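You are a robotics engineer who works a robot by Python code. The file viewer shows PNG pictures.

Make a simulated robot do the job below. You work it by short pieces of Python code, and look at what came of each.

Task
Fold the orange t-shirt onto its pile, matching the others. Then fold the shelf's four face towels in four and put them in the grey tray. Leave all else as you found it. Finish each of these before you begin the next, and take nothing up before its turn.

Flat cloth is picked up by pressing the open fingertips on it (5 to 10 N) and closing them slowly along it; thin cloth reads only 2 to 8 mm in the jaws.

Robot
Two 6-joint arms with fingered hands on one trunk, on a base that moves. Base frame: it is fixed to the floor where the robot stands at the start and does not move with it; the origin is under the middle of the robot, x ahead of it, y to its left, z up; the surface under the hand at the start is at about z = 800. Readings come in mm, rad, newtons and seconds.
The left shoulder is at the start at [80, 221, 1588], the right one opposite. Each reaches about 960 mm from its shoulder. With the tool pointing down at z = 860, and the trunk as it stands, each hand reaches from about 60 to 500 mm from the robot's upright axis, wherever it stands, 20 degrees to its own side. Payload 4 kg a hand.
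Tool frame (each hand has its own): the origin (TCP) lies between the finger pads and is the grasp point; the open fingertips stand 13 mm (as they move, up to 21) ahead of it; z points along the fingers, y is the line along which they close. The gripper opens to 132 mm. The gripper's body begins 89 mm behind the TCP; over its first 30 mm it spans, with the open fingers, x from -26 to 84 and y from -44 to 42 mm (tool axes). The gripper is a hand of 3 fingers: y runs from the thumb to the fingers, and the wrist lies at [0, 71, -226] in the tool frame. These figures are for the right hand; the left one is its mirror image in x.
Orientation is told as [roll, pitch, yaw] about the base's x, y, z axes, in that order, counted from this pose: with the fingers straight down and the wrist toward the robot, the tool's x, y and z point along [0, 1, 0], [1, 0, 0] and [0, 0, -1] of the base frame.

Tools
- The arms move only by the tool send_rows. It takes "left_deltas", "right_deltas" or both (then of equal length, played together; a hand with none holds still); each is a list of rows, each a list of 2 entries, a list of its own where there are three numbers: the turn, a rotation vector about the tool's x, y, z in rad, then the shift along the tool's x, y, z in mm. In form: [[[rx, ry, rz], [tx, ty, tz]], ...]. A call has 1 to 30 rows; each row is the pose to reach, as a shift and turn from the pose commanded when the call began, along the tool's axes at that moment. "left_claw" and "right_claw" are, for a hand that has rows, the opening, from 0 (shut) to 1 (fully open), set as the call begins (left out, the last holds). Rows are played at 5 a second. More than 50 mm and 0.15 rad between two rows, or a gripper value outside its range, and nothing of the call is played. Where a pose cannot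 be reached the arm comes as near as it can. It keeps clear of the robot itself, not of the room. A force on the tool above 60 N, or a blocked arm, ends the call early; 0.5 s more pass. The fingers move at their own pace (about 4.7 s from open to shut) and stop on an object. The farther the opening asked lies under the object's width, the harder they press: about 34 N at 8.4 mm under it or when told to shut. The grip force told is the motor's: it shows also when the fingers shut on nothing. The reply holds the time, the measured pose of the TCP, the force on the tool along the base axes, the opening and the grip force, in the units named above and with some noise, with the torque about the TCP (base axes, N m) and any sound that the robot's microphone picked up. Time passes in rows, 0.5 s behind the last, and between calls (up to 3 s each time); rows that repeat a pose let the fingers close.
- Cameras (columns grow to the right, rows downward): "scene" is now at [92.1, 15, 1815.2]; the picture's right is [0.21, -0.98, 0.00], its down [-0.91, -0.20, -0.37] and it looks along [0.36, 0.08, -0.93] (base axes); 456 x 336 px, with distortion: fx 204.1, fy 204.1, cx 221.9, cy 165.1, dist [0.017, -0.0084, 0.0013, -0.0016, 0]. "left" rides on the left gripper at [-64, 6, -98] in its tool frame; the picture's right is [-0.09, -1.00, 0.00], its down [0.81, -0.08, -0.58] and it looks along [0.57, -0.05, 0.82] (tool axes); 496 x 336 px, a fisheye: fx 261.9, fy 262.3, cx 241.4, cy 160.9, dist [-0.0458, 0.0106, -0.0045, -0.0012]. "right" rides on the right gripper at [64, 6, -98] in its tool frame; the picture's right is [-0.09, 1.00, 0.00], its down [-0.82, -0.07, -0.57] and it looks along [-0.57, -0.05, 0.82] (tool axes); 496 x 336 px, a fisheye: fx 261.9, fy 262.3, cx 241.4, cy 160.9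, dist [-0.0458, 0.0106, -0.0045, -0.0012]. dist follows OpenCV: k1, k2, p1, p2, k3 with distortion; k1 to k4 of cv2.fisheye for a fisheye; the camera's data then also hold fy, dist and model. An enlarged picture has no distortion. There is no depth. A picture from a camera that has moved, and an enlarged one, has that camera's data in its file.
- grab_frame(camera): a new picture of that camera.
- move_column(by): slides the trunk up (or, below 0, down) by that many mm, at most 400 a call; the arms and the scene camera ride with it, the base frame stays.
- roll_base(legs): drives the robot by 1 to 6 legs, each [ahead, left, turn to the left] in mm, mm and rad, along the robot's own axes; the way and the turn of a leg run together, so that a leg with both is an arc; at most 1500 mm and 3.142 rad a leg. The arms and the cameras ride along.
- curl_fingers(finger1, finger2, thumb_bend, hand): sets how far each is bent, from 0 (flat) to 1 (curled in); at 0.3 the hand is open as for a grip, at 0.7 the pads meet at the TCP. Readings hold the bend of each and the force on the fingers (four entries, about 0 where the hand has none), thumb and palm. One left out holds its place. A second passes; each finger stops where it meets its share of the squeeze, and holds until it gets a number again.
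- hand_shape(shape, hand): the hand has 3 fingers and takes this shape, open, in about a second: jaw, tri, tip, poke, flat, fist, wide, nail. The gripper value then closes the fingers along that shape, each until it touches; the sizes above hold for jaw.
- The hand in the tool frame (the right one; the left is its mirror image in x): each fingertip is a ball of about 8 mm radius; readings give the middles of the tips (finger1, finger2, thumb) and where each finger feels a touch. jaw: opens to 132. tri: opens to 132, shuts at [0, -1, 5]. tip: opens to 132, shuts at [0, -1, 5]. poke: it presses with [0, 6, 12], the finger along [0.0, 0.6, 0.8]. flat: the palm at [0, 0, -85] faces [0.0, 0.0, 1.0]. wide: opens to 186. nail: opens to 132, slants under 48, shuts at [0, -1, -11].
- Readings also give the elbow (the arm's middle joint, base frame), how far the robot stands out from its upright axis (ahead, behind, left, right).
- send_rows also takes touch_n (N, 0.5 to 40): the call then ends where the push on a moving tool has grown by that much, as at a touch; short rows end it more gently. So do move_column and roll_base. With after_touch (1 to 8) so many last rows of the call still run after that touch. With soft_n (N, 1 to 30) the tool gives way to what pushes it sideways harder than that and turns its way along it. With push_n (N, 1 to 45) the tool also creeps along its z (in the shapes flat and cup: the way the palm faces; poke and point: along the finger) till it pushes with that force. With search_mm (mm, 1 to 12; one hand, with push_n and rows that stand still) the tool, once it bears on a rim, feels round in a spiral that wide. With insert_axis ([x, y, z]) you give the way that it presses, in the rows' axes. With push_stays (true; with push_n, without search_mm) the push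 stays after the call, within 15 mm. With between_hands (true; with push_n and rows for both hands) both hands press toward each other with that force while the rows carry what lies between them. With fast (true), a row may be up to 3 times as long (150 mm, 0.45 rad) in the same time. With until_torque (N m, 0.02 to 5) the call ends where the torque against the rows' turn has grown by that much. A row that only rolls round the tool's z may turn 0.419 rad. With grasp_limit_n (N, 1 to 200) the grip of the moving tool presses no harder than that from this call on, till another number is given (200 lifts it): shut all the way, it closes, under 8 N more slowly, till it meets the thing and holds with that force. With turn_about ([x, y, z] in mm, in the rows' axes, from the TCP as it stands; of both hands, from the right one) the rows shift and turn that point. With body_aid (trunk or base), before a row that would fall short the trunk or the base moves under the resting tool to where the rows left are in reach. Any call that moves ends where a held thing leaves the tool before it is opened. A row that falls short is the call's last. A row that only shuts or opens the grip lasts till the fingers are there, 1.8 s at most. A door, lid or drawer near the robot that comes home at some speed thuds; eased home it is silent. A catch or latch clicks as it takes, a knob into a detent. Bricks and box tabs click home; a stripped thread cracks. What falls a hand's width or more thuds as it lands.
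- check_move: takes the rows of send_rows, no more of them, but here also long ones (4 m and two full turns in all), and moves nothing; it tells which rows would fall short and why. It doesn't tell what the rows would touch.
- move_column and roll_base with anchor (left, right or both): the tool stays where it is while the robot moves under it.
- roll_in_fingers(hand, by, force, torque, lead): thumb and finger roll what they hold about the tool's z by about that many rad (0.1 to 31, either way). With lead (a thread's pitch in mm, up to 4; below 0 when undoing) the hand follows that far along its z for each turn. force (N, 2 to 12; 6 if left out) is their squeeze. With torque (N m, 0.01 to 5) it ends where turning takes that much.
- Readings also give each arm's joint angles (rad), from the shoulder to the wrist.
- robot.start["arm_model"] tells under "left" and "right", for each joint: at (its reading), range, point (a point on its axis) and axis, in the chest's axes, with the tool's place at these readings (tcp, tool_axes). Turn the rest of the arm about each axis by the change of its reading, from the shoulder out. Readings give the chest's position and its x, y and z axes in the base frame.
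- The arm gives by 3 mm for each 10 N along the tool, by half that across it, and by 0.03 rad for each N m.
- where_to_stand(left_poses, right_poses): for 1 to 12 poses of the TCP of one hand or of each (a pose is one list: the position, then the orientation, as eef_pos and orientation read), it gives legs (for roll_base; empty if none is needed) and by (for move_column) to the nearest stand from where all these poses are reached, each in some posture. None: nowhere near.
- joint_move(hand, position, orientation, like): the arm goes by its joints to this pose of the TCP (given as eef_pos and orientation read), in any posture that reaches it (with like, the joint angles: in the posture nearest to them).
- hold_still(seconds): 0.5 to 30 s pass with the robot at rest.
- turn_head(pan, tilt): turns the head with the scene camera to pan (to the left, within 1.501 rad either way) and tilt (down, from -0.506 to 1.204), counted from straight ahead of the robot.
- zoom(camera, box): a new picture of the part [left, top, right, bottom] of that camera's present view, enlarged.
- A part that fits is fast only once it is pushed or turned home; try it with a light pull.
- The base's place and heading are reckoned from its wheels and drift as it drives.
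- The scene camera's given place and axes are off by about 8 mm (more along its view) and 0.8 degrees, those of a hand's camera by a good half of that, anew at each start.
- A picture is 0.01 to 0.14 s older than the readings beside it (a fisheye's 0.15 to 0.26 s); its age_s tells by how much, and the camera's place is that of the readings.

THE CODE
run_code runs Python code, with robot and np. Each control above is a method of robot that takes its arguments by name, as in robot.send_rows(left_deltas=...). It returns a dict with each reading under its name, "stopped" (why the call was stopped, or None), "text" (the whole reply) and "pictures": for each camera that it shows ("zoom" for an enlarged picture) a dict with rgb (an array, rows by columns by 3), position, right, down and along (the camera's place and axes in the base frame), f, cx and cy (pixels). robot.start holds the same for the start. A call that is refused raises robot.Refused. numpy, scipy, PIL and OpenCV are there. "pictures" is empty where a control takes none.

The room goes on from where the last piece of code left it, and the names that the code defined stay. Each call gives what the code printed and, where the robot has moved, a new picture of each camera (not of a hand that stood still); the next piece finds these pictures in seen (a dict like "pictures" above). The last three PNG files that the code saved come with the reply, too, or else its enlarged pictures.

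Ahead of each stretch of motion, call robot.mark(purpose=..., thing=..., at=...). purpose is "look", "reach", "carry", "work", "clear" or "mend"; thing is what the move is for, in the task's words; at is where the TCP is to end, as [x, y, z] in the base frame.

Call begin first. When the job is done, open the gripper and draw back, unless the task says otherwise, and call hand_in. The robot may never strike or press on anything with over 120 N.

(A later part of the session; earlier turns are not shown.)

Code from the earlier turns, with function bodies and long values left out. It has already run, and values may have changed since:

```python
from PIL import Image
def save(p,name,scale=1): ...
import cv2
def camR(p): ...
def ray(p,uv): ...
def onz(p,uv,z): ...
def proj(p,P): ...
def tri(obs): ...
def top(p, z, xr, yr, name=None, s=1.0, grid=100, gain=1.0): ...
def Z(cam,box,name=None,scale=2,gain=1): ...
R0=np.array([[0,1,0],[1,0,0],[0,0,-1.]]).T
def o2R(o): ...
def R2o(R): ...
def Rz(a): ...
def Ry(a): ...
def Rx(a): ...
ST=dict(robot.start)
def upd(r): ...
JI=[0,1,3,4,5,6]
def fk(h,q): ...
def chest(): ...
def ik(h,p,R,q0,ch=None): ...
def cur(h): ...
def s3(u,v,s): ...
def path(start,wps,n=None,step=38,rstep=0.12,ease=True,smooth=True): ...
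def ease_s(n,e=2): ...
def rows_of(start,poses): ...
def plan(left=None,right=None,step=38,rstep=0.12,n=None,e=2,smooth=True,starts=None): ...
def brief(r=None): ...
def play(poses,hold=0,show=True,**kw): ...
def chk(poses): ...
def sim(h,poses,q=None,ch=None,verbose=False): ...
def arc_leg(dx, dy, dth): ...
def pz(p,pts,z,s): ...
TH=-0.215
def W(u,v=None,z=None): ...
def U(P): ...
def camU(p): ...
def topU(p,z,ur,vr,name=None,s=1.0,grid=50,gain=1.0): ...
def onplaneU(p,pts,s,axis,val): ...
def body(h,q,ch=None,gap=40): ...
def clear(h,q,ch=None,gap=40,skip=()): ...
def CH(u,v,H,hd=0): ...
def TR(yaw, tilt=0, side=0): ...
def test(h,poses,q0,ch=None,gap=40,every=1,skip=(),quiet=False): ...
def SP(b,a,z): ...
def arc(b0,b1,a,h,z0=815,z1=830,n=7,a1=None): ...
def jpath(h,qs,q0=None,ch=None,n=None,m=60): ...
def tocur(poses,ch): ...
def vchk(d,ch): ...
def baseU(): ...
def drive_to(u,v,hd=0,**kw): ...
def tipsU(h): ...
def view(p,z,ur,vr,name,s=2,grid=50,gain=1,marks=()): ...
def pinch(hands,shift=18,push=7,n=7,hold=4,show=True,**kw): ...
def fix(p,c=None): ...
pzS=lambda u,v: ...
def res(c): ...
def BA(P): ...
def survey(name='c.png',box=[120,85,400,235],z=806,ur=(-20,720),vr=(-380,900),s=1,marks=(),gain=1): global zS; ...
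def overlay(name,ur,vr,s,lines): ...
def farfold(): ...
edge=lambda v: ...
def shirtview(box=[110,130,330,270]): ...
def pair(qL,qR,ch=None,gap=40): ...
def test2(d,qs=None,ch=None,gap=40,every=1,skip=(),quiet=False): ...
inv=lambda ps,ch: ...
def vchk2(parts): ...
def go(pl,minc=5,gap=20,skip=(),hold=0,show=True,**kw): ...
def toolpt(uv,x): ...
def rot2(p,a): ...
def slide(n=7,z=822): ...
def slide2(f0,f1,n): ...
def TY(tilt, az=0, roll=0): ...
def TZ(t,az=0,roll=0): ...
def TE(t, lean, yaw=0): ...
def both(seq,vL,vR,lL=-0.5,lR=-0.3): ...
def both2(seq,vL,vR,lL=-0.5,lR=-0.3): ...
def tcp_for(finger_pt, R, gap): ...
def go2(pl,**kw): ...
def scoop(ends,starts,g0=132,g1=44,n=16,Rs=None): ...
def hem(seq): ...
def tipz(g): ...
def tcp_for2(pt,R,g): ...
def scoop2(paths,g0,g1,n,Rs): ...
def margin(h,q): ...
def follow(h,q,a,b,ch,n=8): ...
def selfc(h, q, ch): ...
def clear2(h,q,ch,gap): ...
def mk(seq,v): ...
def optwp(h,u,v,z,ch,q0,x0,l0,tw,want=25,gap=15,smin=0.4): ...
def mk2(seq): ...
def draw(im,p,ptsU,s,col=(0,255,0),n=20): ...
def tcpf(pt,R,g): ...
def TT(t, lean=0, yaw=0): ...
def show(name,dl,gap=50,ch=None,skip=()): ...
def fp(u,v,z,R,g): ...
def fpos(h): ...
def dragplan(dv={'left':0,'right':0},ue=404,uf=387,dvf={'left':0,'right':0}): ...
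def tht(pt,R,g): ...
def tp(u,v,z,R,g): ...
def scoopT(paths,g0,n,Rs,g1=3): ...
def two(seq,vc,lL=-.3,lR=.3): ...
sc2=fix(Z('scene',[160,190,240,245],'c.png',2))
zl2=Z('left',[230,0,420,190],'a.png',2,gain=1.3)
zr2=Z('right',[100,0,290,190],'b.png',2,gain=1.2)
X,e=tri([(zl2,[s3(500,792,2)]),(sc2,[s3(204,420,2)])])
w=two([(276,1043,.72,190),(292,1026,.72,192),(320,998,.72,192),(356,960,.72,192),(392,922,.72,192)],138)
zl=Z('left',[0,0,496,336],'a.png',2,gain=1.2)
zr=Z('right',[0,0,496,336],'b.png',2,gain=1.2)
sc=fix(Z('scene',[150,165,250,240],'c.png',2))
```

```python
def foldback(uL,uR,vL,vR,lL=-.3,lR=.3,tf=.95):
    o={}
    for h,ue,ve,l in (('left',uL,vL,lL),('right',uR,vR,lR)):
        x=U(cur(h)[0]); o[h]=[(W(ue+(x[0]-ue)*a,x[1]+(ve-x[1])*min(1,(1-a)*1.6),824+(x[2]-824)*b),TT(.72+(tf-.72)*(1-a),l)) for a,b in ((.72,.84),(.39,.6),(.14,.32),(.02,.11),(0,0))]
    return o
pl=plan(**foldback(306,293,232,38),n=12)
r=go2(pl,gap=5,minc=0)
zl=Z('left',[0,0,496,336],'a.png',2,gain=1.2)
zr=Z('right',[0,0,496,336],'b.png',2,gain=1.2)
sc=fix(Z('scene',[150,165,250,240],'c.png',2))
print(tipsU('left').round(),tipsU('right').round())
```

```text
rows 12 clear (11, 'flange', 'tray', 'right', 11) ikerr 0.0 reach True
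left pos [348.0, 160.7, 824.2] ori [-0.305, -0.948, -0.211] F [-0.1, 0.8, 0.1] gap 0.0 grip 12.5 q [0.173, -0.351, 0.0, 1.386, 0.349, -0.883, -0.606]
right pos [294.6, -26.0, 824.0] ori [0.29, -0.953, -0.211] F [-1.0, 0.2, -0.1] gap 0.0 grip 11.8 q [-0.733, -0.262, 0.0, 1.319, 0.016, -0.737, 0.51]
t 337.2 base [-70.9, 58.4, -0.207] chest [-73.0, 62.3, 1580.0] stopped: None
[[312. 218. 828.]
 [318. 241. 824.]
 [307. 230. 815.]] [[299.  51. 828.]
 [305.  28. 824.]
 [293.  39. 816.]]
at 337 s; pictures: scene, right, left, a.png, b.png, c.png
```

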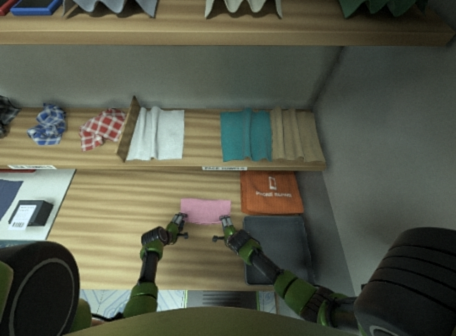

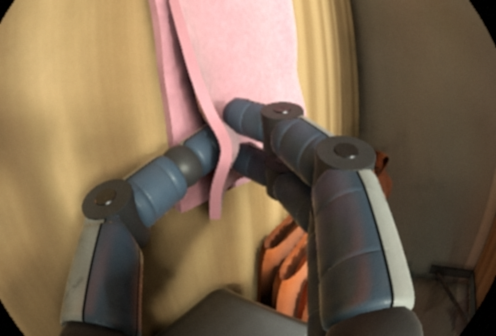

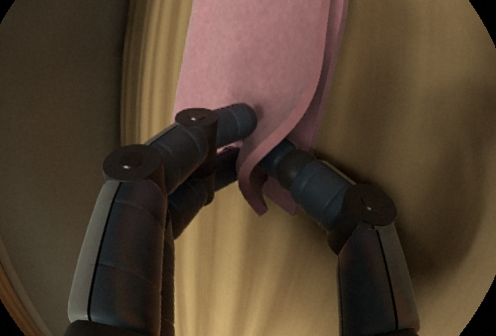

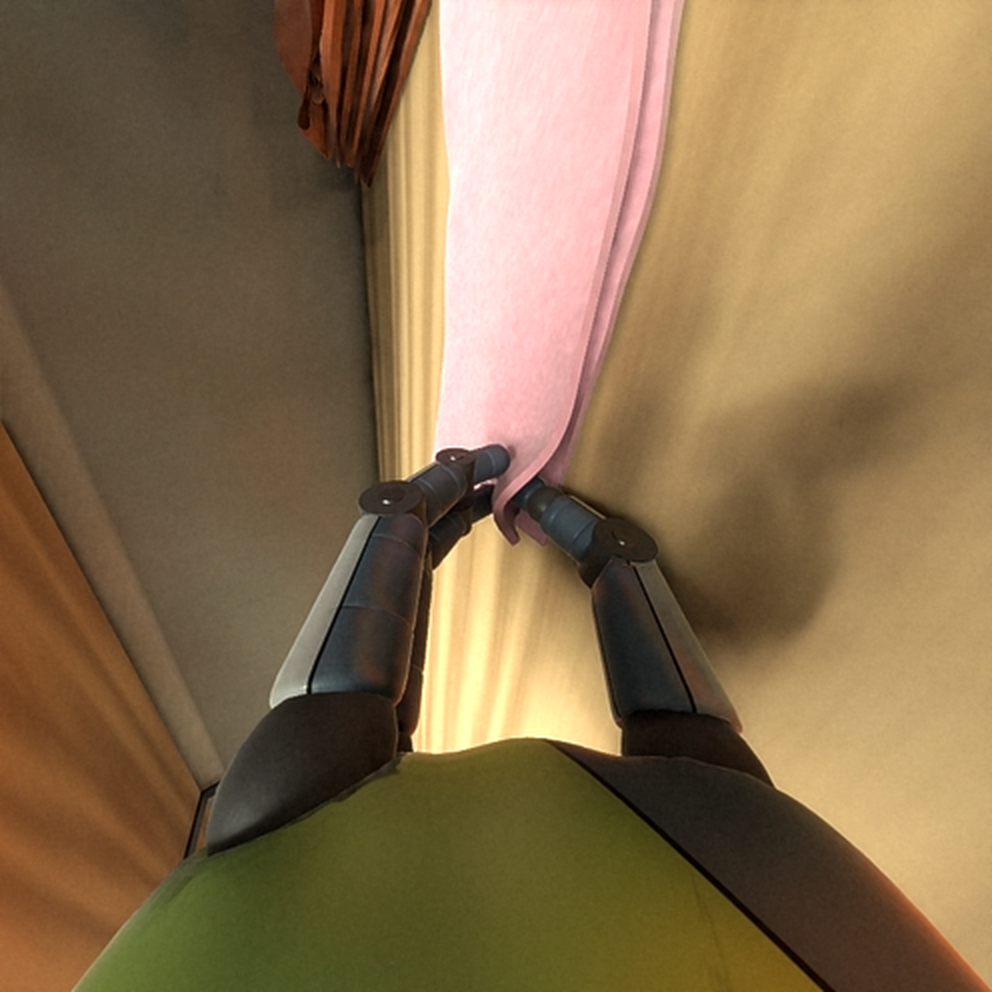

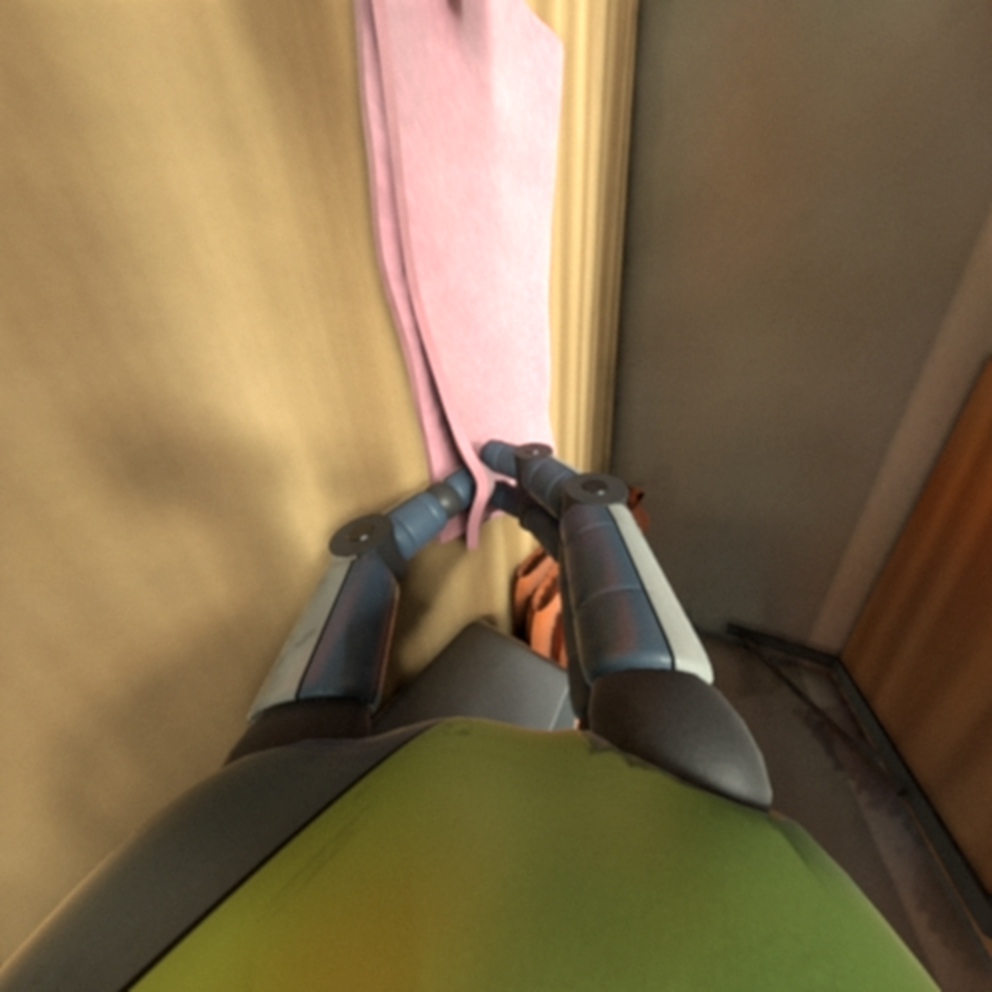

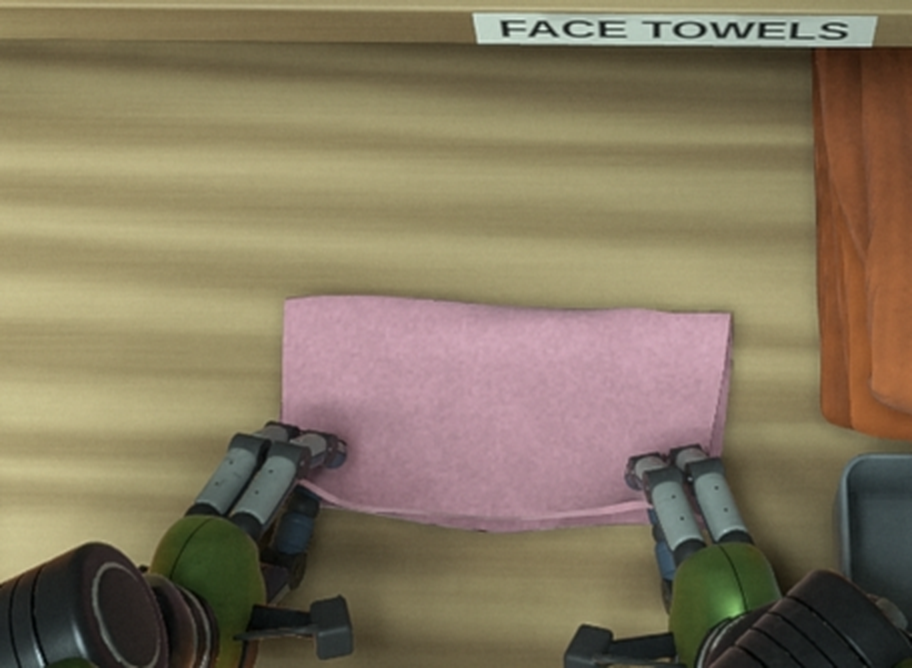

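```python
def TD(az,tilt):
    """tool down; the thumb leads in direction az (0=+u, pi/2=+v); the body leans that way by tilt"""
    return Rz(TH)@Rz(az-np.pi)@Ry(-tilt)@R0
def laypath(az,fold,z0=805,L=100,tilt=.6):
    d=np.array([np.cos(az),np.sin(az)]); f=np.array(fold,float); o=[]
    for s,z,t in ((-132,z0+150,.25),(-122,z0+112,.3),(-95,z0+82,.4),(-55,z0+45,.52),(-22,z0+24,tilt)):
        o.append((W(*(f+d*s),z),TD(az,t)))
    return o
pin=(W(338,133,815),TD(np.pi/2,0))
pre=[(W(262,38,835),TT(.95,.3)),(W(300,100,900),TD(np.pi*.7,.3)),(W(338,133,860),TD(np.pi/2,0)),pin,(W(325,110,950),TD(np.pi/2,0))]
for nm,az,fold in (('far right, left',np.pi/2,(230,-198)),('near right, left',np.pi/2,(100,-198)),('far left, back',np.pi,(168,-128)),('far right, back',np.pi,(168,-262)),('near left fwd',.26,(160,-128)),('near right fwd',.26,(160,-262)),('far left, right',1.5*np.pi,(230,-190)),('near left, right',1.5*np.pi,(100,-190))):
    lp=laypath(az,fold); mid=(W(270,-40,975),TD((az+np.pi/2)/2,0.1))
    print('==',nm); seq=pre+[mid]+lp
    dense=plan(right=seq,n=60)['right']; test('right',dense,ST['right_joint angles'],gap=15,quiet=True,skip=('tray',))
    r=robot.check_move(right_deltas=rows_of(cur('right'),seq)); print([l[:230] for l in r['text'].split('\n') if 'fingertips' not in l])
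```

```text
== far right, left
right max err 0.0 worst (-45, 'flange', 'right') max jump 0.17
['every row is in reach']
== near right, left
right max err 0.0 worst (-45, 'flange', 'right') max jump 0.3
["right hand would fall short: row 7, 8, 9, 10 (row 7: the arm would meet the robot's body; short by 149.0 mm and 0.07 rad; another posture of the arm reaches the last pose; with body_aid the robot looks for a place from which the r"]
== far left, back
right max err 25.0 worst (12, 'wrist', 'shelf') max jump 0.18
['right hand would fall short: row 7 (row 7: joint 5 at its end (1 is at the shoulder); short by 64.0 mm and 0.541 rad; another posture of the arm reaches the last pose; with body_aid the robot looks for a place from which the rows ']
== far right, back
right max err 37.1 worst (3, 'wrist', 'right') max jump 0.2
['right hand would fall short: row 7, 8, 11 (row 7: joint 5 at its end (1 is at the shoulder); short by 185.0 mm and 0.663 rad; no clear posture reaches the last pose from here; it does with the base 100.0 mm ahead and 0.0 to the le']
== near left fwd
right max err 22.0 worst (13, 'wrist', 'shelf') max jump 0.18
['right hand would fall short: row 7, 8, 9, 10, 11 (row 7: joint 6 at its end (1 is at the shoulder); short by 99.0 mm and 0.279 rad; no clear posture reaches the last pose from here; it does with the base 100.0 mm ahead and 0.0 to ']
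== near right fwd
right max err 0.0 worst (-22, 'cam', 'right') max jump 0.26
["right hand would fall short: row 7, 8, 9, 10, 11 (row 7: the arm would meet the robot's body; short by 148.0 mm and 0.297 rad; another posture of the arm reaches the last pose; with body_aid the robot looks for a place from which "]
== far left, right
right max err 57.5 worst (8, 'wrist', 'shelf') max jump 0.23
['right hand would fall short: row 6, 7, 8 (row 6: joint 5 at its end (1 is at the shoulder); short by 43.0 mm and 0.419 rad; another posture of the arm reaches the last pose; with body_aid the robot looks for a place from which the']
== near left, right
right max err 55.7 worst (-32, 'upper', 'right') max jump 0.41
['right hand would fall short: row 6, 7, 8, 11 (row 6: joint 5 at its end (1 is at the shoulder); short by 43.0 mm and 0.419 rad; no clear posture reaches the last pose from here; it does with the base 100.0 mm ahead and 0.0 to the ']
at 337 s; pictures: scene
```

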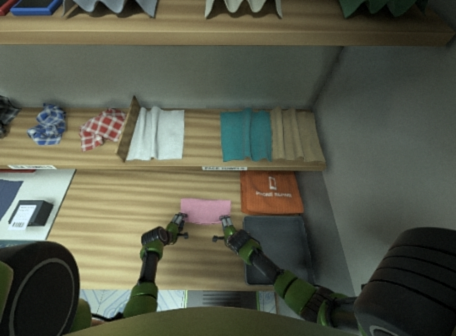

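```python
def TL(tilt,flip=0,yaw=0):
    return Rz(TH)@Rz(yaw-np.pi/2)@Ry(-tilt)@R0@Rz(np.pi*flip)
def lay2(u,vf,flip,t0,t1,zf=828,yaw=0):
    return [(W(u,vf+s,z),TL(t,flip,yaw)) for s,z,t in ((-128,955,t0),(-120,915,t0),(-95,888,t0),(-55,max(850,zf+10),(t0+t1)/2),(-22,zf,t1))]
for h,flip,t0,t1 in (('left',1,.35,.45),('left',0,.7,.7),('right',0,.7,.6)):
    sg=1 if flip else -1
    R1=Rz(TH)@Rz(sg*np.pi/4)@Ry(-.45)@R0
    pre=[(W(270,232 if h=='left' else 38,835),TT(.95,-.3 if h=='left' else .3)),(W(310,170 if h=='left' else 100,890),R1),(W(338,133,860),TL(0,flip)),(W(338,133,815),TL(0,flip)),(W(320,90,960),TL(.1,flip)),(W(270,-60,985),TL(t0*.7,flip))]
    for nm,u,vf,zf in (('far right',230,-198,828),('near right',100,-198,828),('far left',230,-75,852),('near left',100,-75,852)):
        seq=pre+lay2(u,vf,flip,t0,t1,zf)
        print('==',h,flip,nm); dense=plan(**{h:seq},n=60)[h]; q=test(h,dense,ST[h+'_joint angles'],gap=15,quiet=True,skip=('tray',)); print(q[JI].round(2))
        other='right' if h=='left' else 'left'
        park=[(W(300,-260,1150),TT(1.0,0)) if h=='left' else (W(300,330,1100),TT(.9,-.3))]*len(seq)
        r=robot.check_move(**{h+'_deltas':rows_of(cur(h),seq)}); print([l[:200] for l in r['text'].split('\n') if 'fingertips' not in l])
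```

```text
== left 1 far right
left max err 0.0 worst (-9, 'fing', 'right') max jump 0.19
[-0.94  0.31  0.63  1.77 -0.58  1.04]
['left hand would fall short: row 10, 11 (row 10: the arm would meet the other arm; short by 13.0 mm and 0.017 rad; the last pose is in reach with the trunk moved by -100.0 mm; with body_aid the robot l']
== left 1 near right
left max err 0.0 worst (-9, 'fing', 'right') max jump 0.34
[-1.25  0.08  0.95  1.89 -0.31  1.1 ]
['left hand would fall short: row 7, 8, 9, 10, 11 (row 7: the arm would meet the other arm; short by 27.0 mm and 0.017 rad; the last pose is in reach with the trunk moved by -250.0 mm; with body_aid the']
== left 1 far left
left max err 0.0 worst (20, 'wrist', 'shelf') max jump 0.17
[-0.71 -0.05  1.19  1.4  -0.79  1.36]
['left hand would fall short: row 10, 11 (row 10: the arm would meet the other arm; short by 30.0 mm and 0.035 rad; the last pose is in reach with the trunk moved by -100.0 mm; with body_aid the robot l']
== left 1 near left
left max err 0.0 worst (20, 'wrist', 'shelf') max jump 0.23
[-1.08 -0.27  1.38  1.54 -0.45  1.39]
['left hand would fall short: row 7, 8, 9, 10, 11 (row 7: the arm would meet the other arm; short by 137.0 mm and 0.07 rad; the last pose is in reach with the trunk moved by -300.0 mm; with body_aid the']
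== left 0 far right
left max err 0.0 worst (-9, 'fing', 'right') max jump 0.15
[-1.03  0.41  0.63  0.   -1.04 -0.55]
['every row is in reach']
== left 0 near right
left max err 0.0 worst (-9, 'fing', 'right') max jump 0.17
[-1.31  0.2   0.95  0.   -1.15 -0.27]
['left hand would fall short: row 7, 8, 9, 10, 11 (row 7: the arm would meet the other arm; short by 225.0 mm and 0.157 rad; no clear posture reaches the last pose from here; it does with the base 0.0 m']
== left 0 far left
left max err 0.0 worst (2, 'wrist', 'shelf') max jump 0.13
[-0.86  0.02  1.26  0.   -1.27 -0.72]
['left hand would fall short: row 10, 11 (row 10: the arm would meet the other arm; short by 18.0 mm and 0.0 rad; the last pose is in reach with the trunk moved by -150.0 mm; with body_aid the robot loo']
== left 0 near left
left max err 0.0 worst (2, 'wrist', 'shelf') max jump 0.16
[-1.2  -0.17  1.45  0.   -1.28 -0.38]
['left hand would fall short: row 7, 8, 9, 10, 11 (row 7: the arm would meet the other arm; short by 163.0 mm and 0.175 rad; no clear posture reaches the last pose from here; it does with the base 100.0']
== right 0 far right
right max err 0.0 worst (-9, 'fing', 'right') max jump 0.17
[-0.1  -0.29  1.5   0.1  -1.2   1.64]
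['every row is in reach']
== right 0 near right
right max err 0.0 worst (-8, 'fing', 'right') max jump 0.19
[-0.23 -0.59  1.67  0.11 -1.07  1.76]
["right hand would fall short: row 7, 8, 9 (row 7: the arm would meet the robot's body; short by 42.0 mm and 0.035 rad; another posture of the arm reaches the last pose; with body_aid the robot looks fo"]
== right 0 far left
right max err 0.0 worst (12, 'wrist', 'shelf') max jump 0.16
[-0.56 -0.21  1.51  0.09 -1.25  2.11]
['every row is in reach']
== right 0 near left
right max err 0.0 worst (-15, 'upper', 'right') max jump 0.18
[-0.95 -0.45  1.69  0.06 -1.16  2.5 ]
['every row is in reach']
at 337 s; pictures: scene
```

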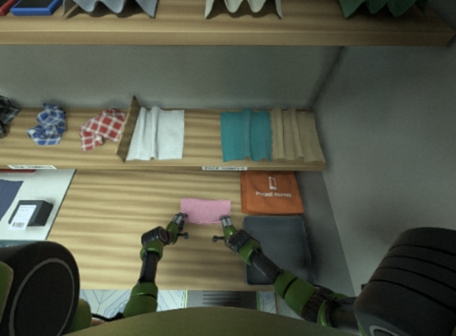

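```python
def release(pull=5):
    pl={}
    for h in('left','right'):
        p,R=cur(h); x=U(p); pl[h]=[(W(x[0]-pull*s,x[1],x[2]),R) for s in (.5,1)]
    if pull: go2(pl,gap=5,minc=0,show=False)
    pl={}
    for h in('left','right'):
        p,R=cur(h); x=U(p); o=5 if h=='left' else 3
        pl[h]=[(W(x[0]+du,x[1]+dv*o,x[2]+dz),R) for du,dv,dz in ((1,0,2),(2,0,5),(2,0,8),(0,0,10),(-7,.2,11),(-18,.6,12),(-30,1,15),(-40,1.3,21))]
    robot.mark(purpose='clear',thing=TOW,at=list(pl['left'][-1][0]))
    return go2(pl,gap=25,minc=0,left_claw=.2,right_claw=.2,show=False)
TOW='pink face towel'
r=release(5)
sc=fix(Z('scene',[150,165,250,240],'c.png',2))
zl=Z('left',[100,0,400,300],'a.png',2,gain=1.2)
zr=Z('right',[100,0,400,300],'b.png',2,gain=1.2)
```

```text
rows 2 clear (12, 'flange', 'tray', 'right', 0) ikerr 0.0 reach True
rows 8 clear (12, 'flange', 'tray', 'right', 0) ikerr 0.0 reach True
at 340 s; pictures: scene, right, left, c.png, a.png, b.png
```

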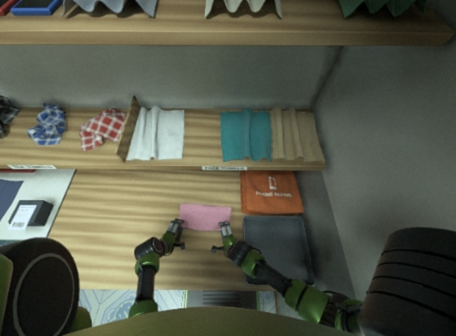

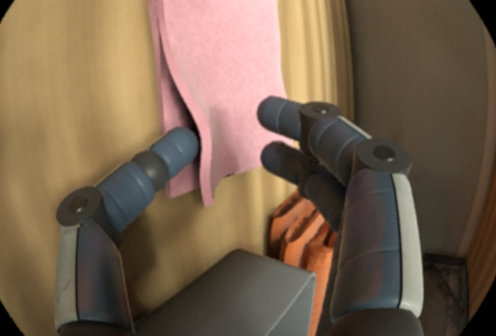

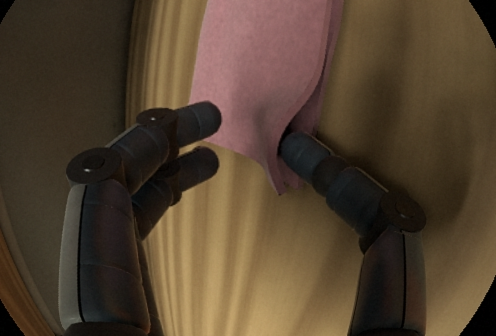

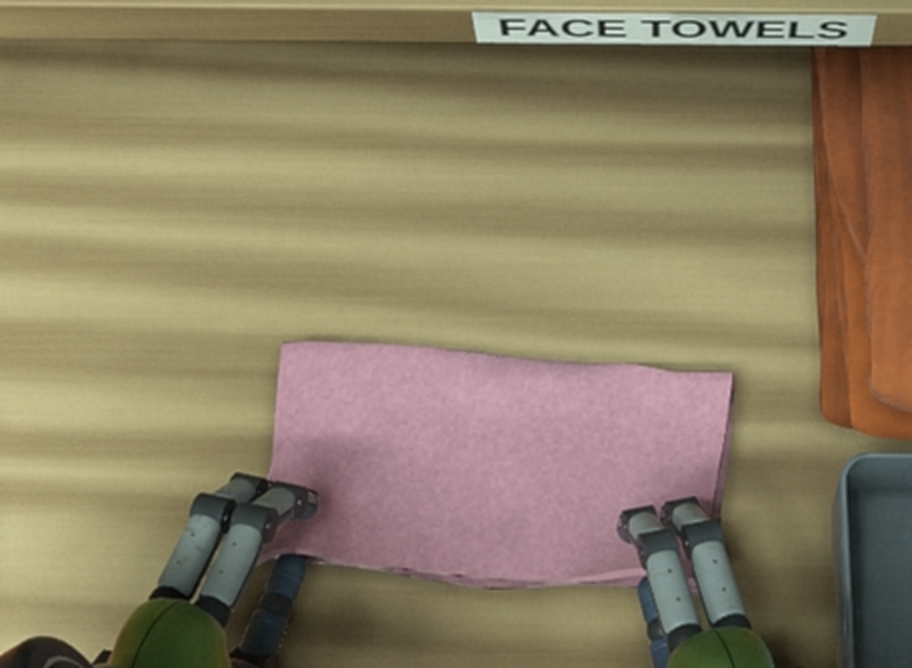

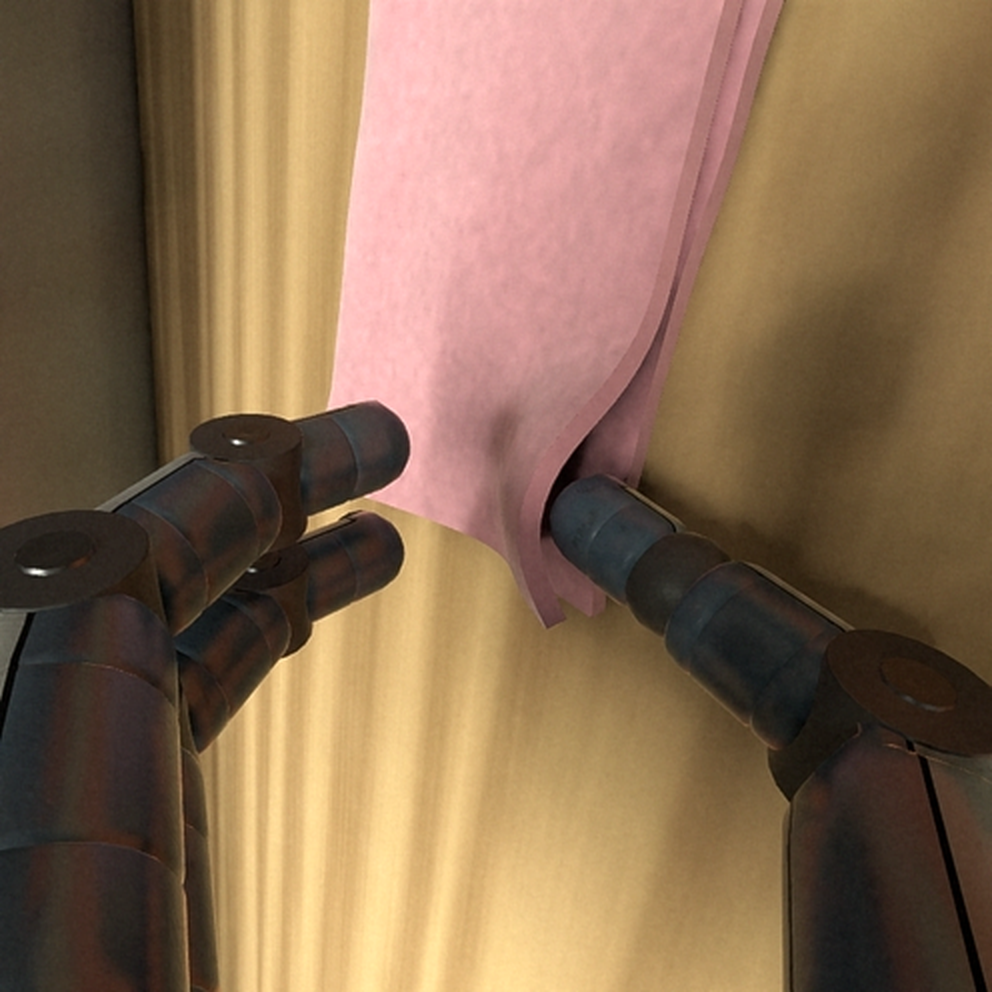

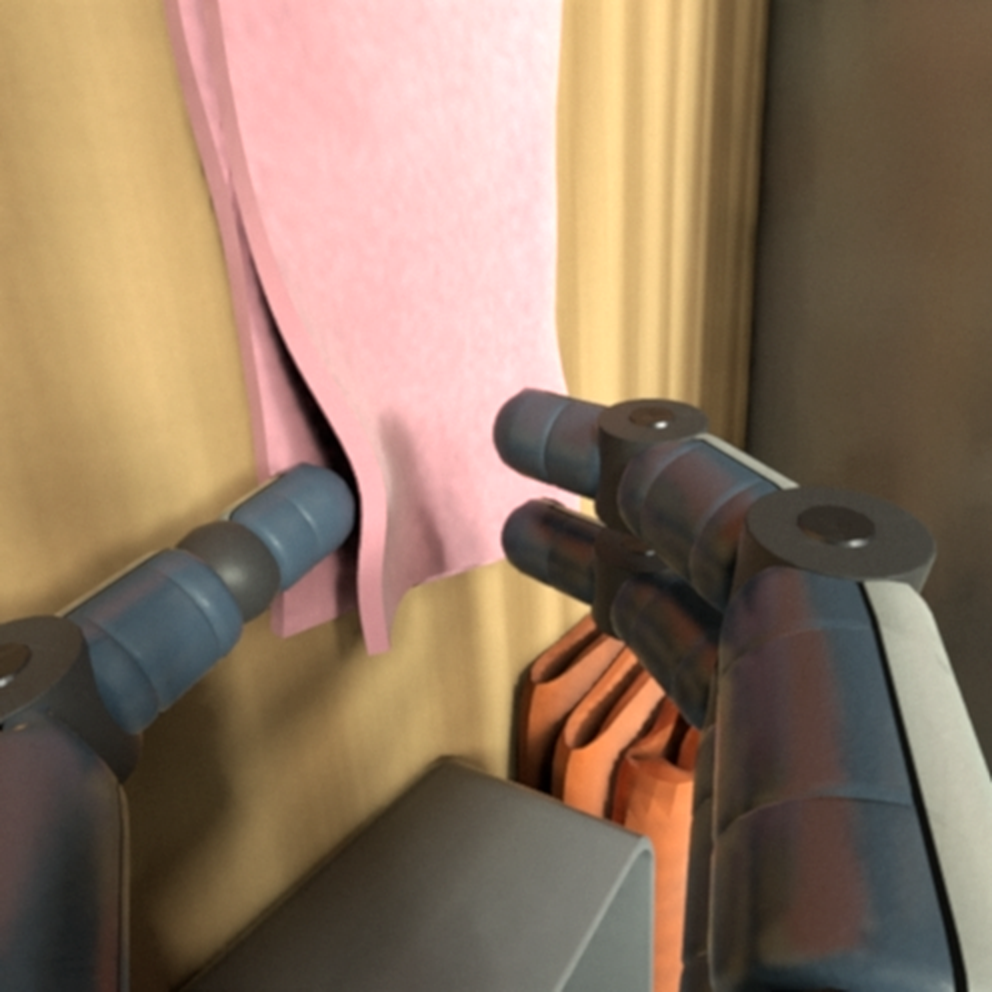

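```python
P=onplaneU(sc,[(282,343),(733,374),(262,563),(500,588)],2,2,808); print(P.round())
uc,vc=303,133
xl=U(cur('left')[0]); xr=U(cur('right')[0]); Rl=cur('left')[1]; Rr=cur('right')[1]
wl=[(W(xl[0]-14,xl[1]+14,xl[2]-4),Rl),(W(xl[0]-26,xl[1]+26,xl[2]+6),Rl),(W(255,290,900),TT(.9,-.3)),(W(320,345,985),TT(.85,-.3))]
R1=Rz(TH)@Rz(-np.pi/4)@Ry(-.5)@R0
wr=[(W(xr[0]-16,xr[1]-8,xr[2]-4),Rr),(W(xr[0]-28,xr[1]-10,xr[2]+10),Rr),(W(262,75,892),R1),(W(uc,vc,865),TL(0,0,-.06))]
# the first two waypoints slowly, then the travel
pa=plan(left=wl[:2],right=wr[:2],n=4,e=0)
pb=plan(left=wl[2:],right=wr[2:],starts={'left':wl[1],'right':wr[1]},n=19)
pl={h:pa[h]+pb[h] for h in pa}
q=test2(pl,gap=45,every=3); r=chk(pl)
```

```text
[[383. 256. 808.]
 [367.  -2. 808.]
 [259. 253. 808.]
 [247. 124. 808.]]
 l [253 245 842] [ 0.35 -0.48  1.52  0.37 -0.94 -0.78] e0 (62, 'flange', 'table') r [240  36 841] [-0.92 -0.37  1.46 -0.07 -0.77  0.75] e0 (19, 'flange', 'tray') (101, 'cam', 'cam')
 l [234 264 851] [ 0.54 -0.51  1.57  0.37 -1.02 -0.96] e0 (72, 'flange', 'table') r [220  31 855] [-0.99 -0.43  1.54 -0.1  -0.8   0.84] e0 (-1, 'upper', 'right') (125, 'cam', 'cam')
 l [241 273 869] [ 0.56 -0.52  1.64  0.35 -1.1  -0.94] e0 (92, 'flange', 'table') r [229  39 869] [-1.01 -0.37  1.6  -0.05 -1.01  1.04] e0 (17, 'upper', 'right') (108, 'cam', 'cam')
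 l [252 287 895] [ 0.57 -0.5   1.73  0.31 -1.22 -0.9 ] e0 (120, 'flange', 'table') r [243  53 885] [-0.97 -0.23  1.6   0.05 -1.25  1.31] e0 (61, 'upper', 'right') (95, 'cam', 'cam')
 l [266 301 919] [ 0.59 -0.48  1.8   0.29 -1.33 -0.88] e0 (145, 'flange', 'table') r [257  69 892] [-0.9  -0.07  1.51  0.16 -1.4   1.56] e0 (89, 'fing', 'tray') (99, 'cam', 'flange')
 l [282 316 942] [ 0.6  -0.44  1.85  0.28 -1.43 -0.86] e0 (170, 'flange', 'table') r [272  88 890] [-0.8   0.01  1.43  0.31 -1.34  1.74] e0 (79, 'wrist', 'shelf') (101, 'cam', 'flange')
 l [300 330 964] [ 0.6  -0.39  1.89  0.27 -1.52 -0.83] e0 (145, 'fing', 'shelf') r [287 109 882] [-0.72  0.04  1.37  0.47 -1.17  1.89] e0 (59, 'wrist', 'shelf') (117, 'cam', 'flange')
 l [318 343 983] [ 0.6  -0.33  1.91  0.26 -1.6  -0.81] e0 (118, 'fing', 'shelf') r [301 130 867] [-0.66  0.07  1.27  0.62 -0.96  2.  ] e0 (61, 'wrist', 'shelf') (136, 'cam', 'flange')
 l [320 345 985] [ 0.59 -0.32  1.91  0.26 -1.61 -0.81] e0 (115, 'fing', 'shelf') r [303 133 865] [-0.66  0.07  1.26  0.64 -0.93  2.01] e0 (62, 'flange', 'shelf') (139, 'cam', 'flange')
max err 0.0 jump 0.1 {'left': (62, 'flange', 'table'), 'right': (-1, 'upper', 'right'), 'pair': (95, 'cam', 'cam')}
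left hand would fall short: row 2, 3, 4, 5, 6, 7, 8, 9, 10, 11, 12, 13, 14, 15, 16, 17, 18, 19, 20, 21, 22, 23 (row 2: the arm would meet the robot's body; short by 11.0 mm and 0.0 rad; another posture of the arm reaches the last pose; with body_aid the robot looks for a place from which the rows are in reach)
left fingertips at the last pose, as now bent (base frame): [[398.0, 253.0, 1001.0], [408.0, 274.0, 996.0], [374.0, 270.0, 965.0]]
right fingertips at the last pose, as now bent (base frame): [[331.0, 42.0, 860.0], [307.0, 48.0, 859.0], [331.0, 87.0, 861.0]]
at 340 s; pictures: scene
```

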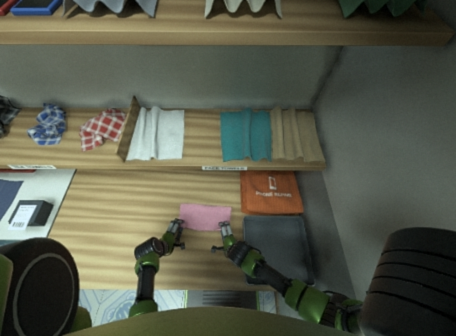

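```python
wl=[(W(xl[0]-11,xl[1]+10,xl[2]-7),TT(.78,-.25)),(W(xl[0]-21,xl[1]+18,xl[2]-2),TT(.6,-.2)),(W(262,275,900),TT(.5,-.15)),(W(335,335,985),TT(.7,-.1))]
wr=[(W(xr[0]-13,xr[1]-8,xr[2]-7),TT(.8,.27)),(W(xr[0]-23,xr[1]-10,xr[2]+0),TT(.63,.25)),(W(258,75,885),Rz(TH)@Rz(-np.pi/4)@Ry(-.4)@R0),(W(uc+8,vc-5,865),TL(0,0,-.06))]
pa=plan(left=wl[:2],right=wr[:2],n=5,e=0)
pb=plan(left=wl[2:],right=wr[2:],starts={'left':wl[1],'right':wr[1]},n=17)
pl={h:pa[h]+pb[h] for h in pa}
q=test2(pl,gap=45,every=3)
robot.mark(purpose='reach',thing=TOW,at=list(W(uc+8,vc-5,815)))
r=go2(pl,gap=45,left_claw=.53,right_claw=.42)
sc=fix(Z('scene',[150,165,250,240],'c.png',2))
zr=Z('right',[0,0,496,336],'b.png',2,gain=1.2)
```

```text
l [256 242 841] [ 0.26 -0.47  1.55  0.3  -1.   -0.62] e0 (68, 'flange', 'table') r [242  36 840] [-0.87 -0.36  1.48  0.01 -0.85  0.66] e0 (23, 'flange', 'tray') (94, 'cam', 'cam')
 l [243 253 840] [ 0.21 -0.44  1.61  0.16 -1.25 -0.41] e0 (86, 'flange', 'table') r [228  31 841] [-0.78 -0.35  1.54  0.17 -1.07  0.55] e0 (33, 'flange', 'tray') (101, 'cam', 'cam')
 l [243 259 855] [ 0.18 -0.42  1.67  0.12 -1.4  -0.33] e0 (108, 'flange', 'table') r [228  36 854] [-0.79 -0.31  1.59  0.22 -1.22  0.69] e0 (44, 'upper', 'right') (89, 'cam', 'cam')
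 l [257 270 889] [ 0.18 -0.39  1.77  0.09 -1.59 -0.29] e0 (142, 'wrist', 'shelf') r [240  53 875] [-0.83 -0.2   1.59  0.24 -1.36  1.13] e0 (73, 'fing', 'tray') (64, 'cam', 'cam')
 l [273 285 919] [ 0.21 -0.38  1.85  0.07 -1.66 -0.3 ] e0 (129, 'wrist', 'shelf') r [255  71 885] [-0.82 -0.05  1.48  0.29 -1.43  1.5 ] e0 (87, 'fing', 'tray') (67, 'cam', 'cam')
 l [294 301 946] [ 0.26 -0.36  1.91  0.07 -1.67 -0.34] e0 (122, 'wrist', 'shelf') r [272  91 884] [-0.75  0.01  1.42  0.42 -1.31  1.72] e0 (70, 'wrist', 'shelf') (72, 'cam', 'flange')
 l [317 321 971] [ 0.31 -0.33  1.95  0.07 -1.68 -0.38] e0 (113, 'wrist', 'shelf') r [294 113 876] [-0.67  0.05  1.33  0.56 -1.11  1.89] e0 (55, 'wrist', 'shelf') (92, 'cam', 'flange')
 l [335 335 985] [ 0.34 -0.3   1.95  0.07 -1.68 -0.41] e0 (96, 'fing', 'shelf') r [311 128 865] [-0.64  0.08  1.25  0.65 -0.94  1.99] e0 (54, 'flange', 'shelf') (111, 'cam', 'flange')
max err 0.0 jump 0.16 {'left': (68, 'flange', 'table'), 'right': (23, 'flange', 'tray'), 'pair': (61, 'cam', 'cam')}
rows 22 clear (23, 'flange', 'tray', 'right', 0) ikerr 0.0 reach True
left pos [399.0, 256.5, 984.9] ori [-0.096, -0.7, -0.218] F [0.0, -0.1, -0.4] gap 69.7 grip 0.0 q [0.34, -0.309, 0.0, 1.965, 0.068, -1.681, -0.405]
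right pos [331.4, 59.5, 864.8] ori [0.0, 0.004, -1.845] F [0.4, 0.8, -0.8] gap 55.0 grip 0.1 q [-0.637, 0.07, 0.0, 1.262, 0.654, -0.944, 1.984]
t 345.3 base [-70.9, 58.4, -0.207] chest [-72.2, 62.6, 1580.0] stopped: None
at 345 s; pictures: scene, right, left, c.png, b.png
```

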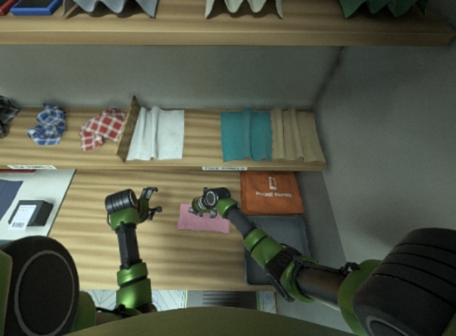

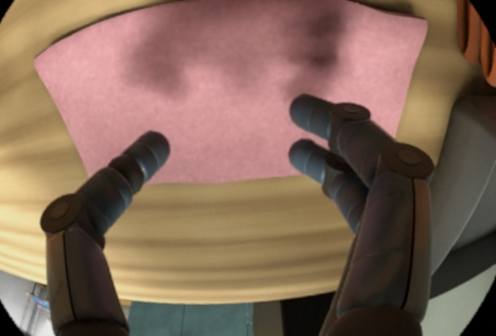

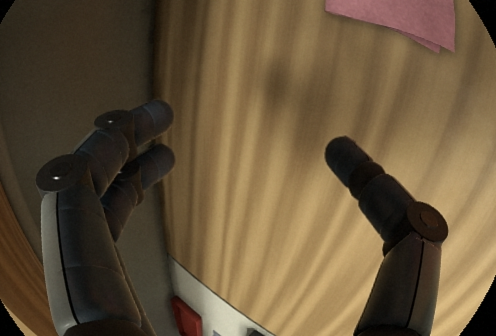

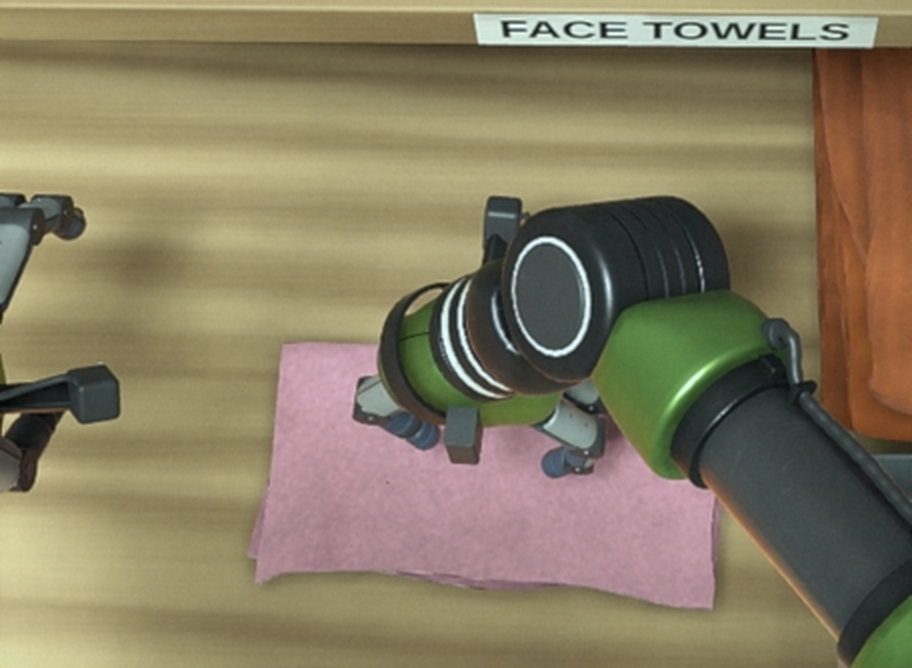

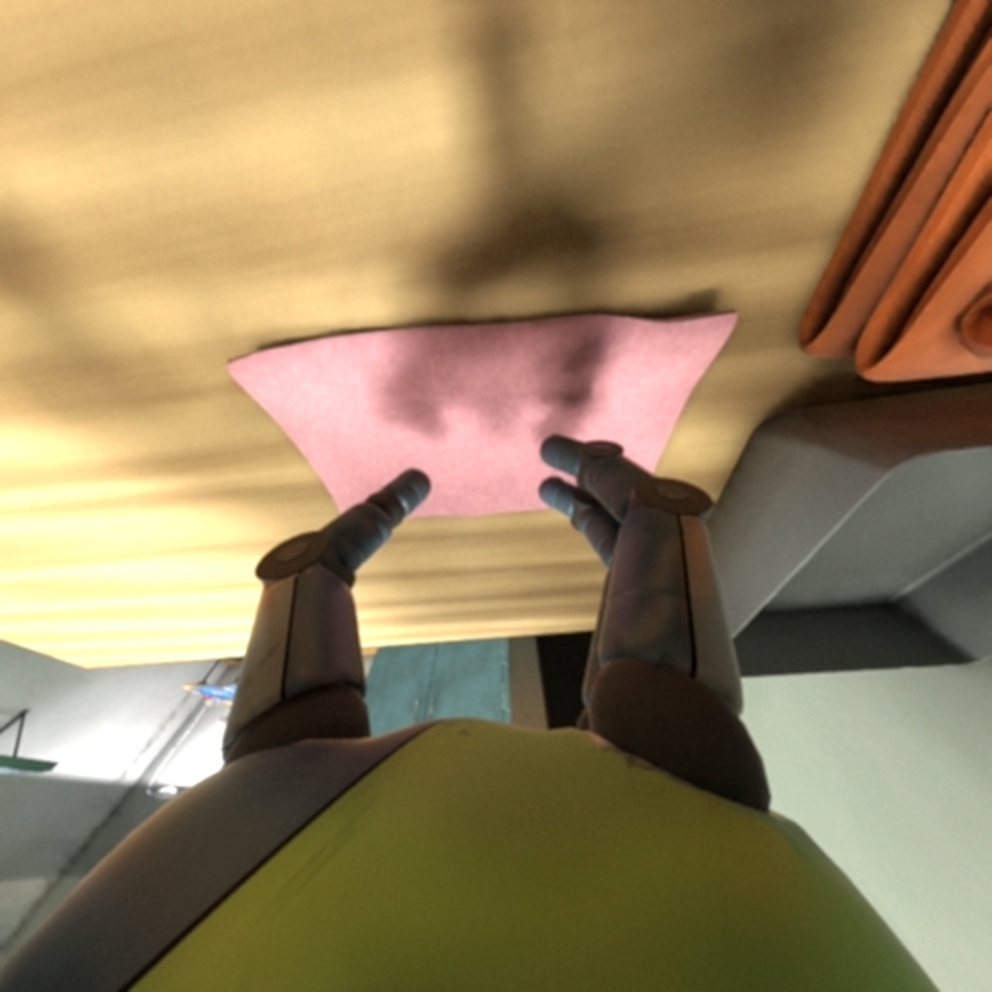

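```python
A=onplaneU(zr,[(228,362),(737,312),(480,322)],2,2,813); B=onplaneU(zr,[(338,510),(290,435),(655,470),(690,390),(480,515)],2,2,808); print(A.round(),B.round())
print(onplaneU(sc,[(282,343),(257,582),(712,608),(716,520),(500,586)],2,2,808).round())
print(tipsU('right').round())
```

```text
[[384. 270. 813.]
 [364.  -2. 813.]
 [380. 127. 813.]] [[273. 272. 808.]
 [339. 269. 808.]
 [273.  14. 808.]
 [328.   6. 808.]
 [249. 153. 808.]]
[[384. 256. 808.]
 [250. 255. 808.]
 [238.  11. 808.]
 [285.   8. 808.]
 [249. 125. 808.]]
[[322.  92. 859.]
 [297.  95. 860.]
 [313. 165. 860.]]
at 345 s; pictures: none, as the robot has not moved
```

```python
p,R=cur('right'); T=np.array(ST['right_fingertips'])@R.T+p
print(((proj(zr,T)+.5)*2-.5).round())
z4=Z('right',[120,60,380,260],'b.png',2,gain=1.2)
im=np.array(Image.open('b.png'))
for t in T:
    uv=(proj(z4,t)[0]+.5)*2-.5; d=np.linalg.norm(t-np.array(z4['position'])); cv2.circle(im,(int(uv[0]),int(uv[1])),int(8/d*z4['f']*2),(0,255,0),1)
Image.fromarray(im).save('b.png')
im=np.array(Image.open('c.png'))
for h in('left','right'):
    p,R=cur(h)
    for t in np.array(ST[h+'_fingertips'])@R.T+p:
        uv=(proj(sc,t)[0]+.5)*2-.5; d=np.linalg.norm(t-np.array(sc['position'])); cv2.circle(im,(int(uv[0]),int(uv[1])),int(8/d*sc['f']*2),(0,255,0),1)
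Image.fromarray(im).save('c.png')
```

```text
[[568. 454.]
 [562. 497.]
 [428. 490.]]
at 345 s; pictures: b.png, c.png
```

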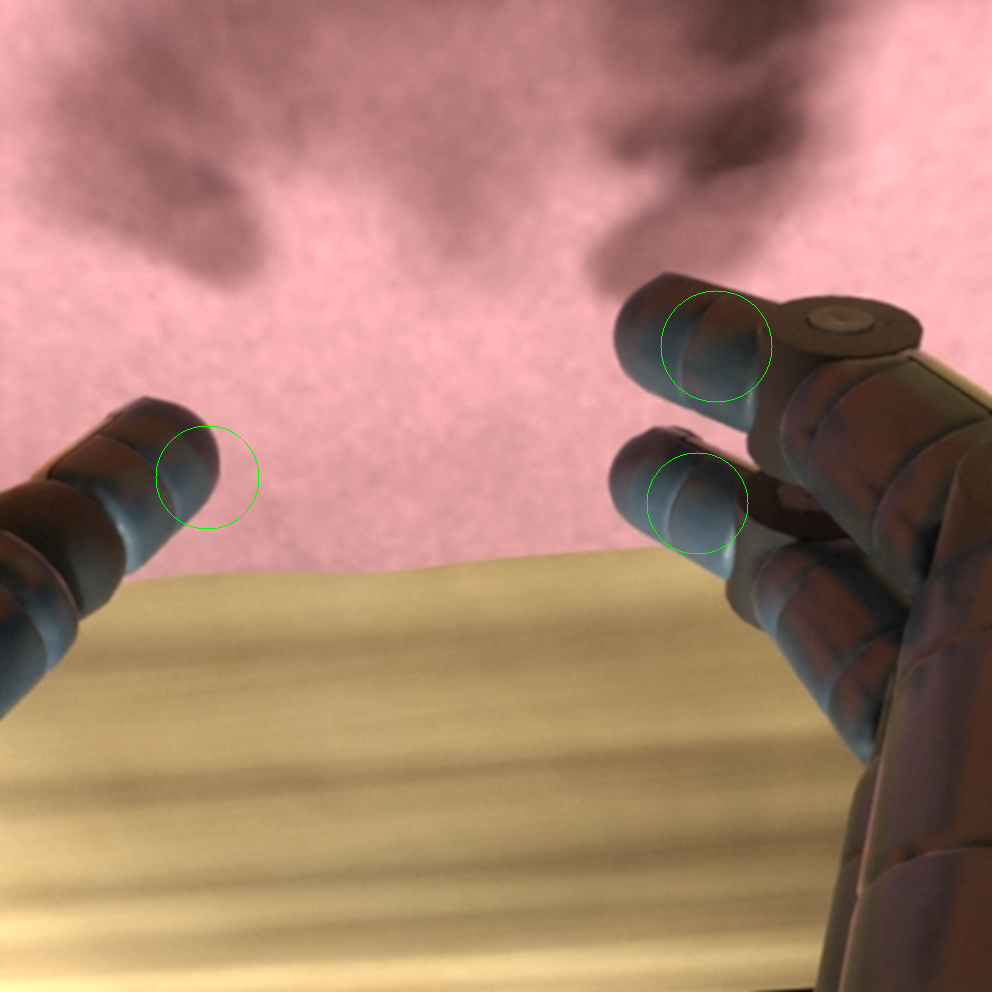

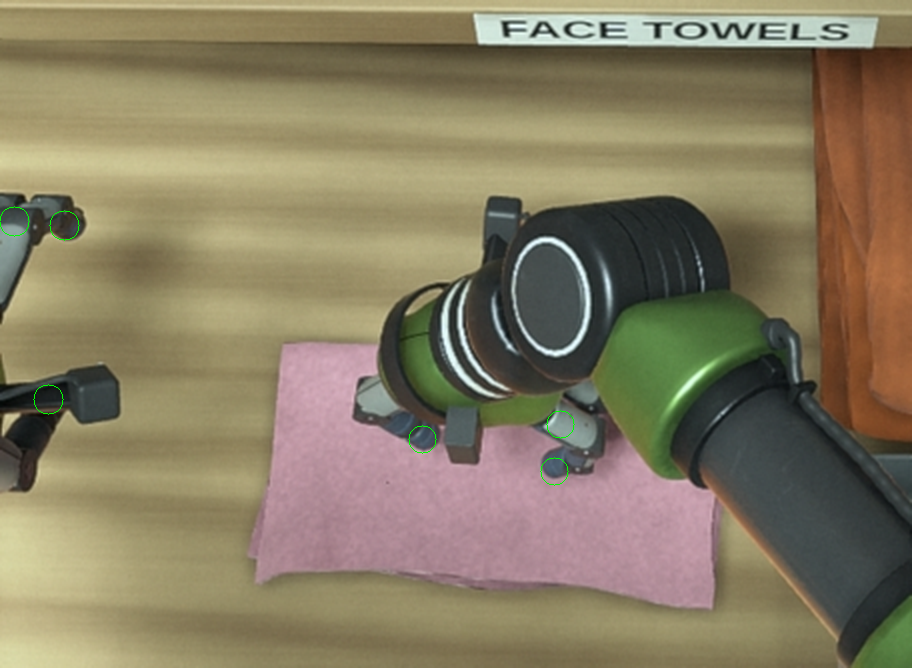

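```python
def midpinch(uc,vc,yaw):
    R=TL(0,0,yaw)
    r=go(plan(right=[(W(uc,vc,835),R),(W(uc,vc,821),R)],n=5),gap=55,show=False)
    p,R=cur('right')
    r=play({'right':[(p,R)]*12},push_n=7,right_claw=0.0,grasp_limit_n=15)
    print(U(cur('right')[0]).round(),tipsU('right').round())
    return r
robot.mark(purpose='work',thing=TOW,at=list(W(312,131,815)))
r=midpinch(312,131,-.06)
sc=fix(Z('scene',[150,165,250,240],'c.png',2))
zr=Z('right',[0,0,496,336],'b.png',2,gain=1.2)
zl=Z('left',[200,0,496,250],'a.png',2,gain=1.3)
```

```text
rows 5 clear (56, 'flange', 'shelf', 'right', 0) ikerr 0.0 reach True
left pos [399.0, 256.5, 984.7] ori [-0.096, -0.7, -0.216] F [0.4, 0.0, -0.2] gap 69.7 grip 0.1 q [0.339, -0.307, 0.0, 1.963, 0.068, -1.681, -0.403]
right pos [333.9, 62.3, 818.4] ori [0.002, 0.0, -1.848] F [0.7, 2.1, 7.5] gap 12.0 grip 15.0 q [-0.642, 0.145, 0.0, 1.019, 0.735, -0.81, 1.857]
t 351.6 base [-70.9, 58.4, -0.207] chest [-72.7, 62.9, 1580.0] stopped: None
[313. 132. 818.] [[324. 122. 814.]
 [300. 125. 814.]
 [314. 145. 815.]]
at 352 s; pictures: scene, right, c.png, b.png, a.png
```

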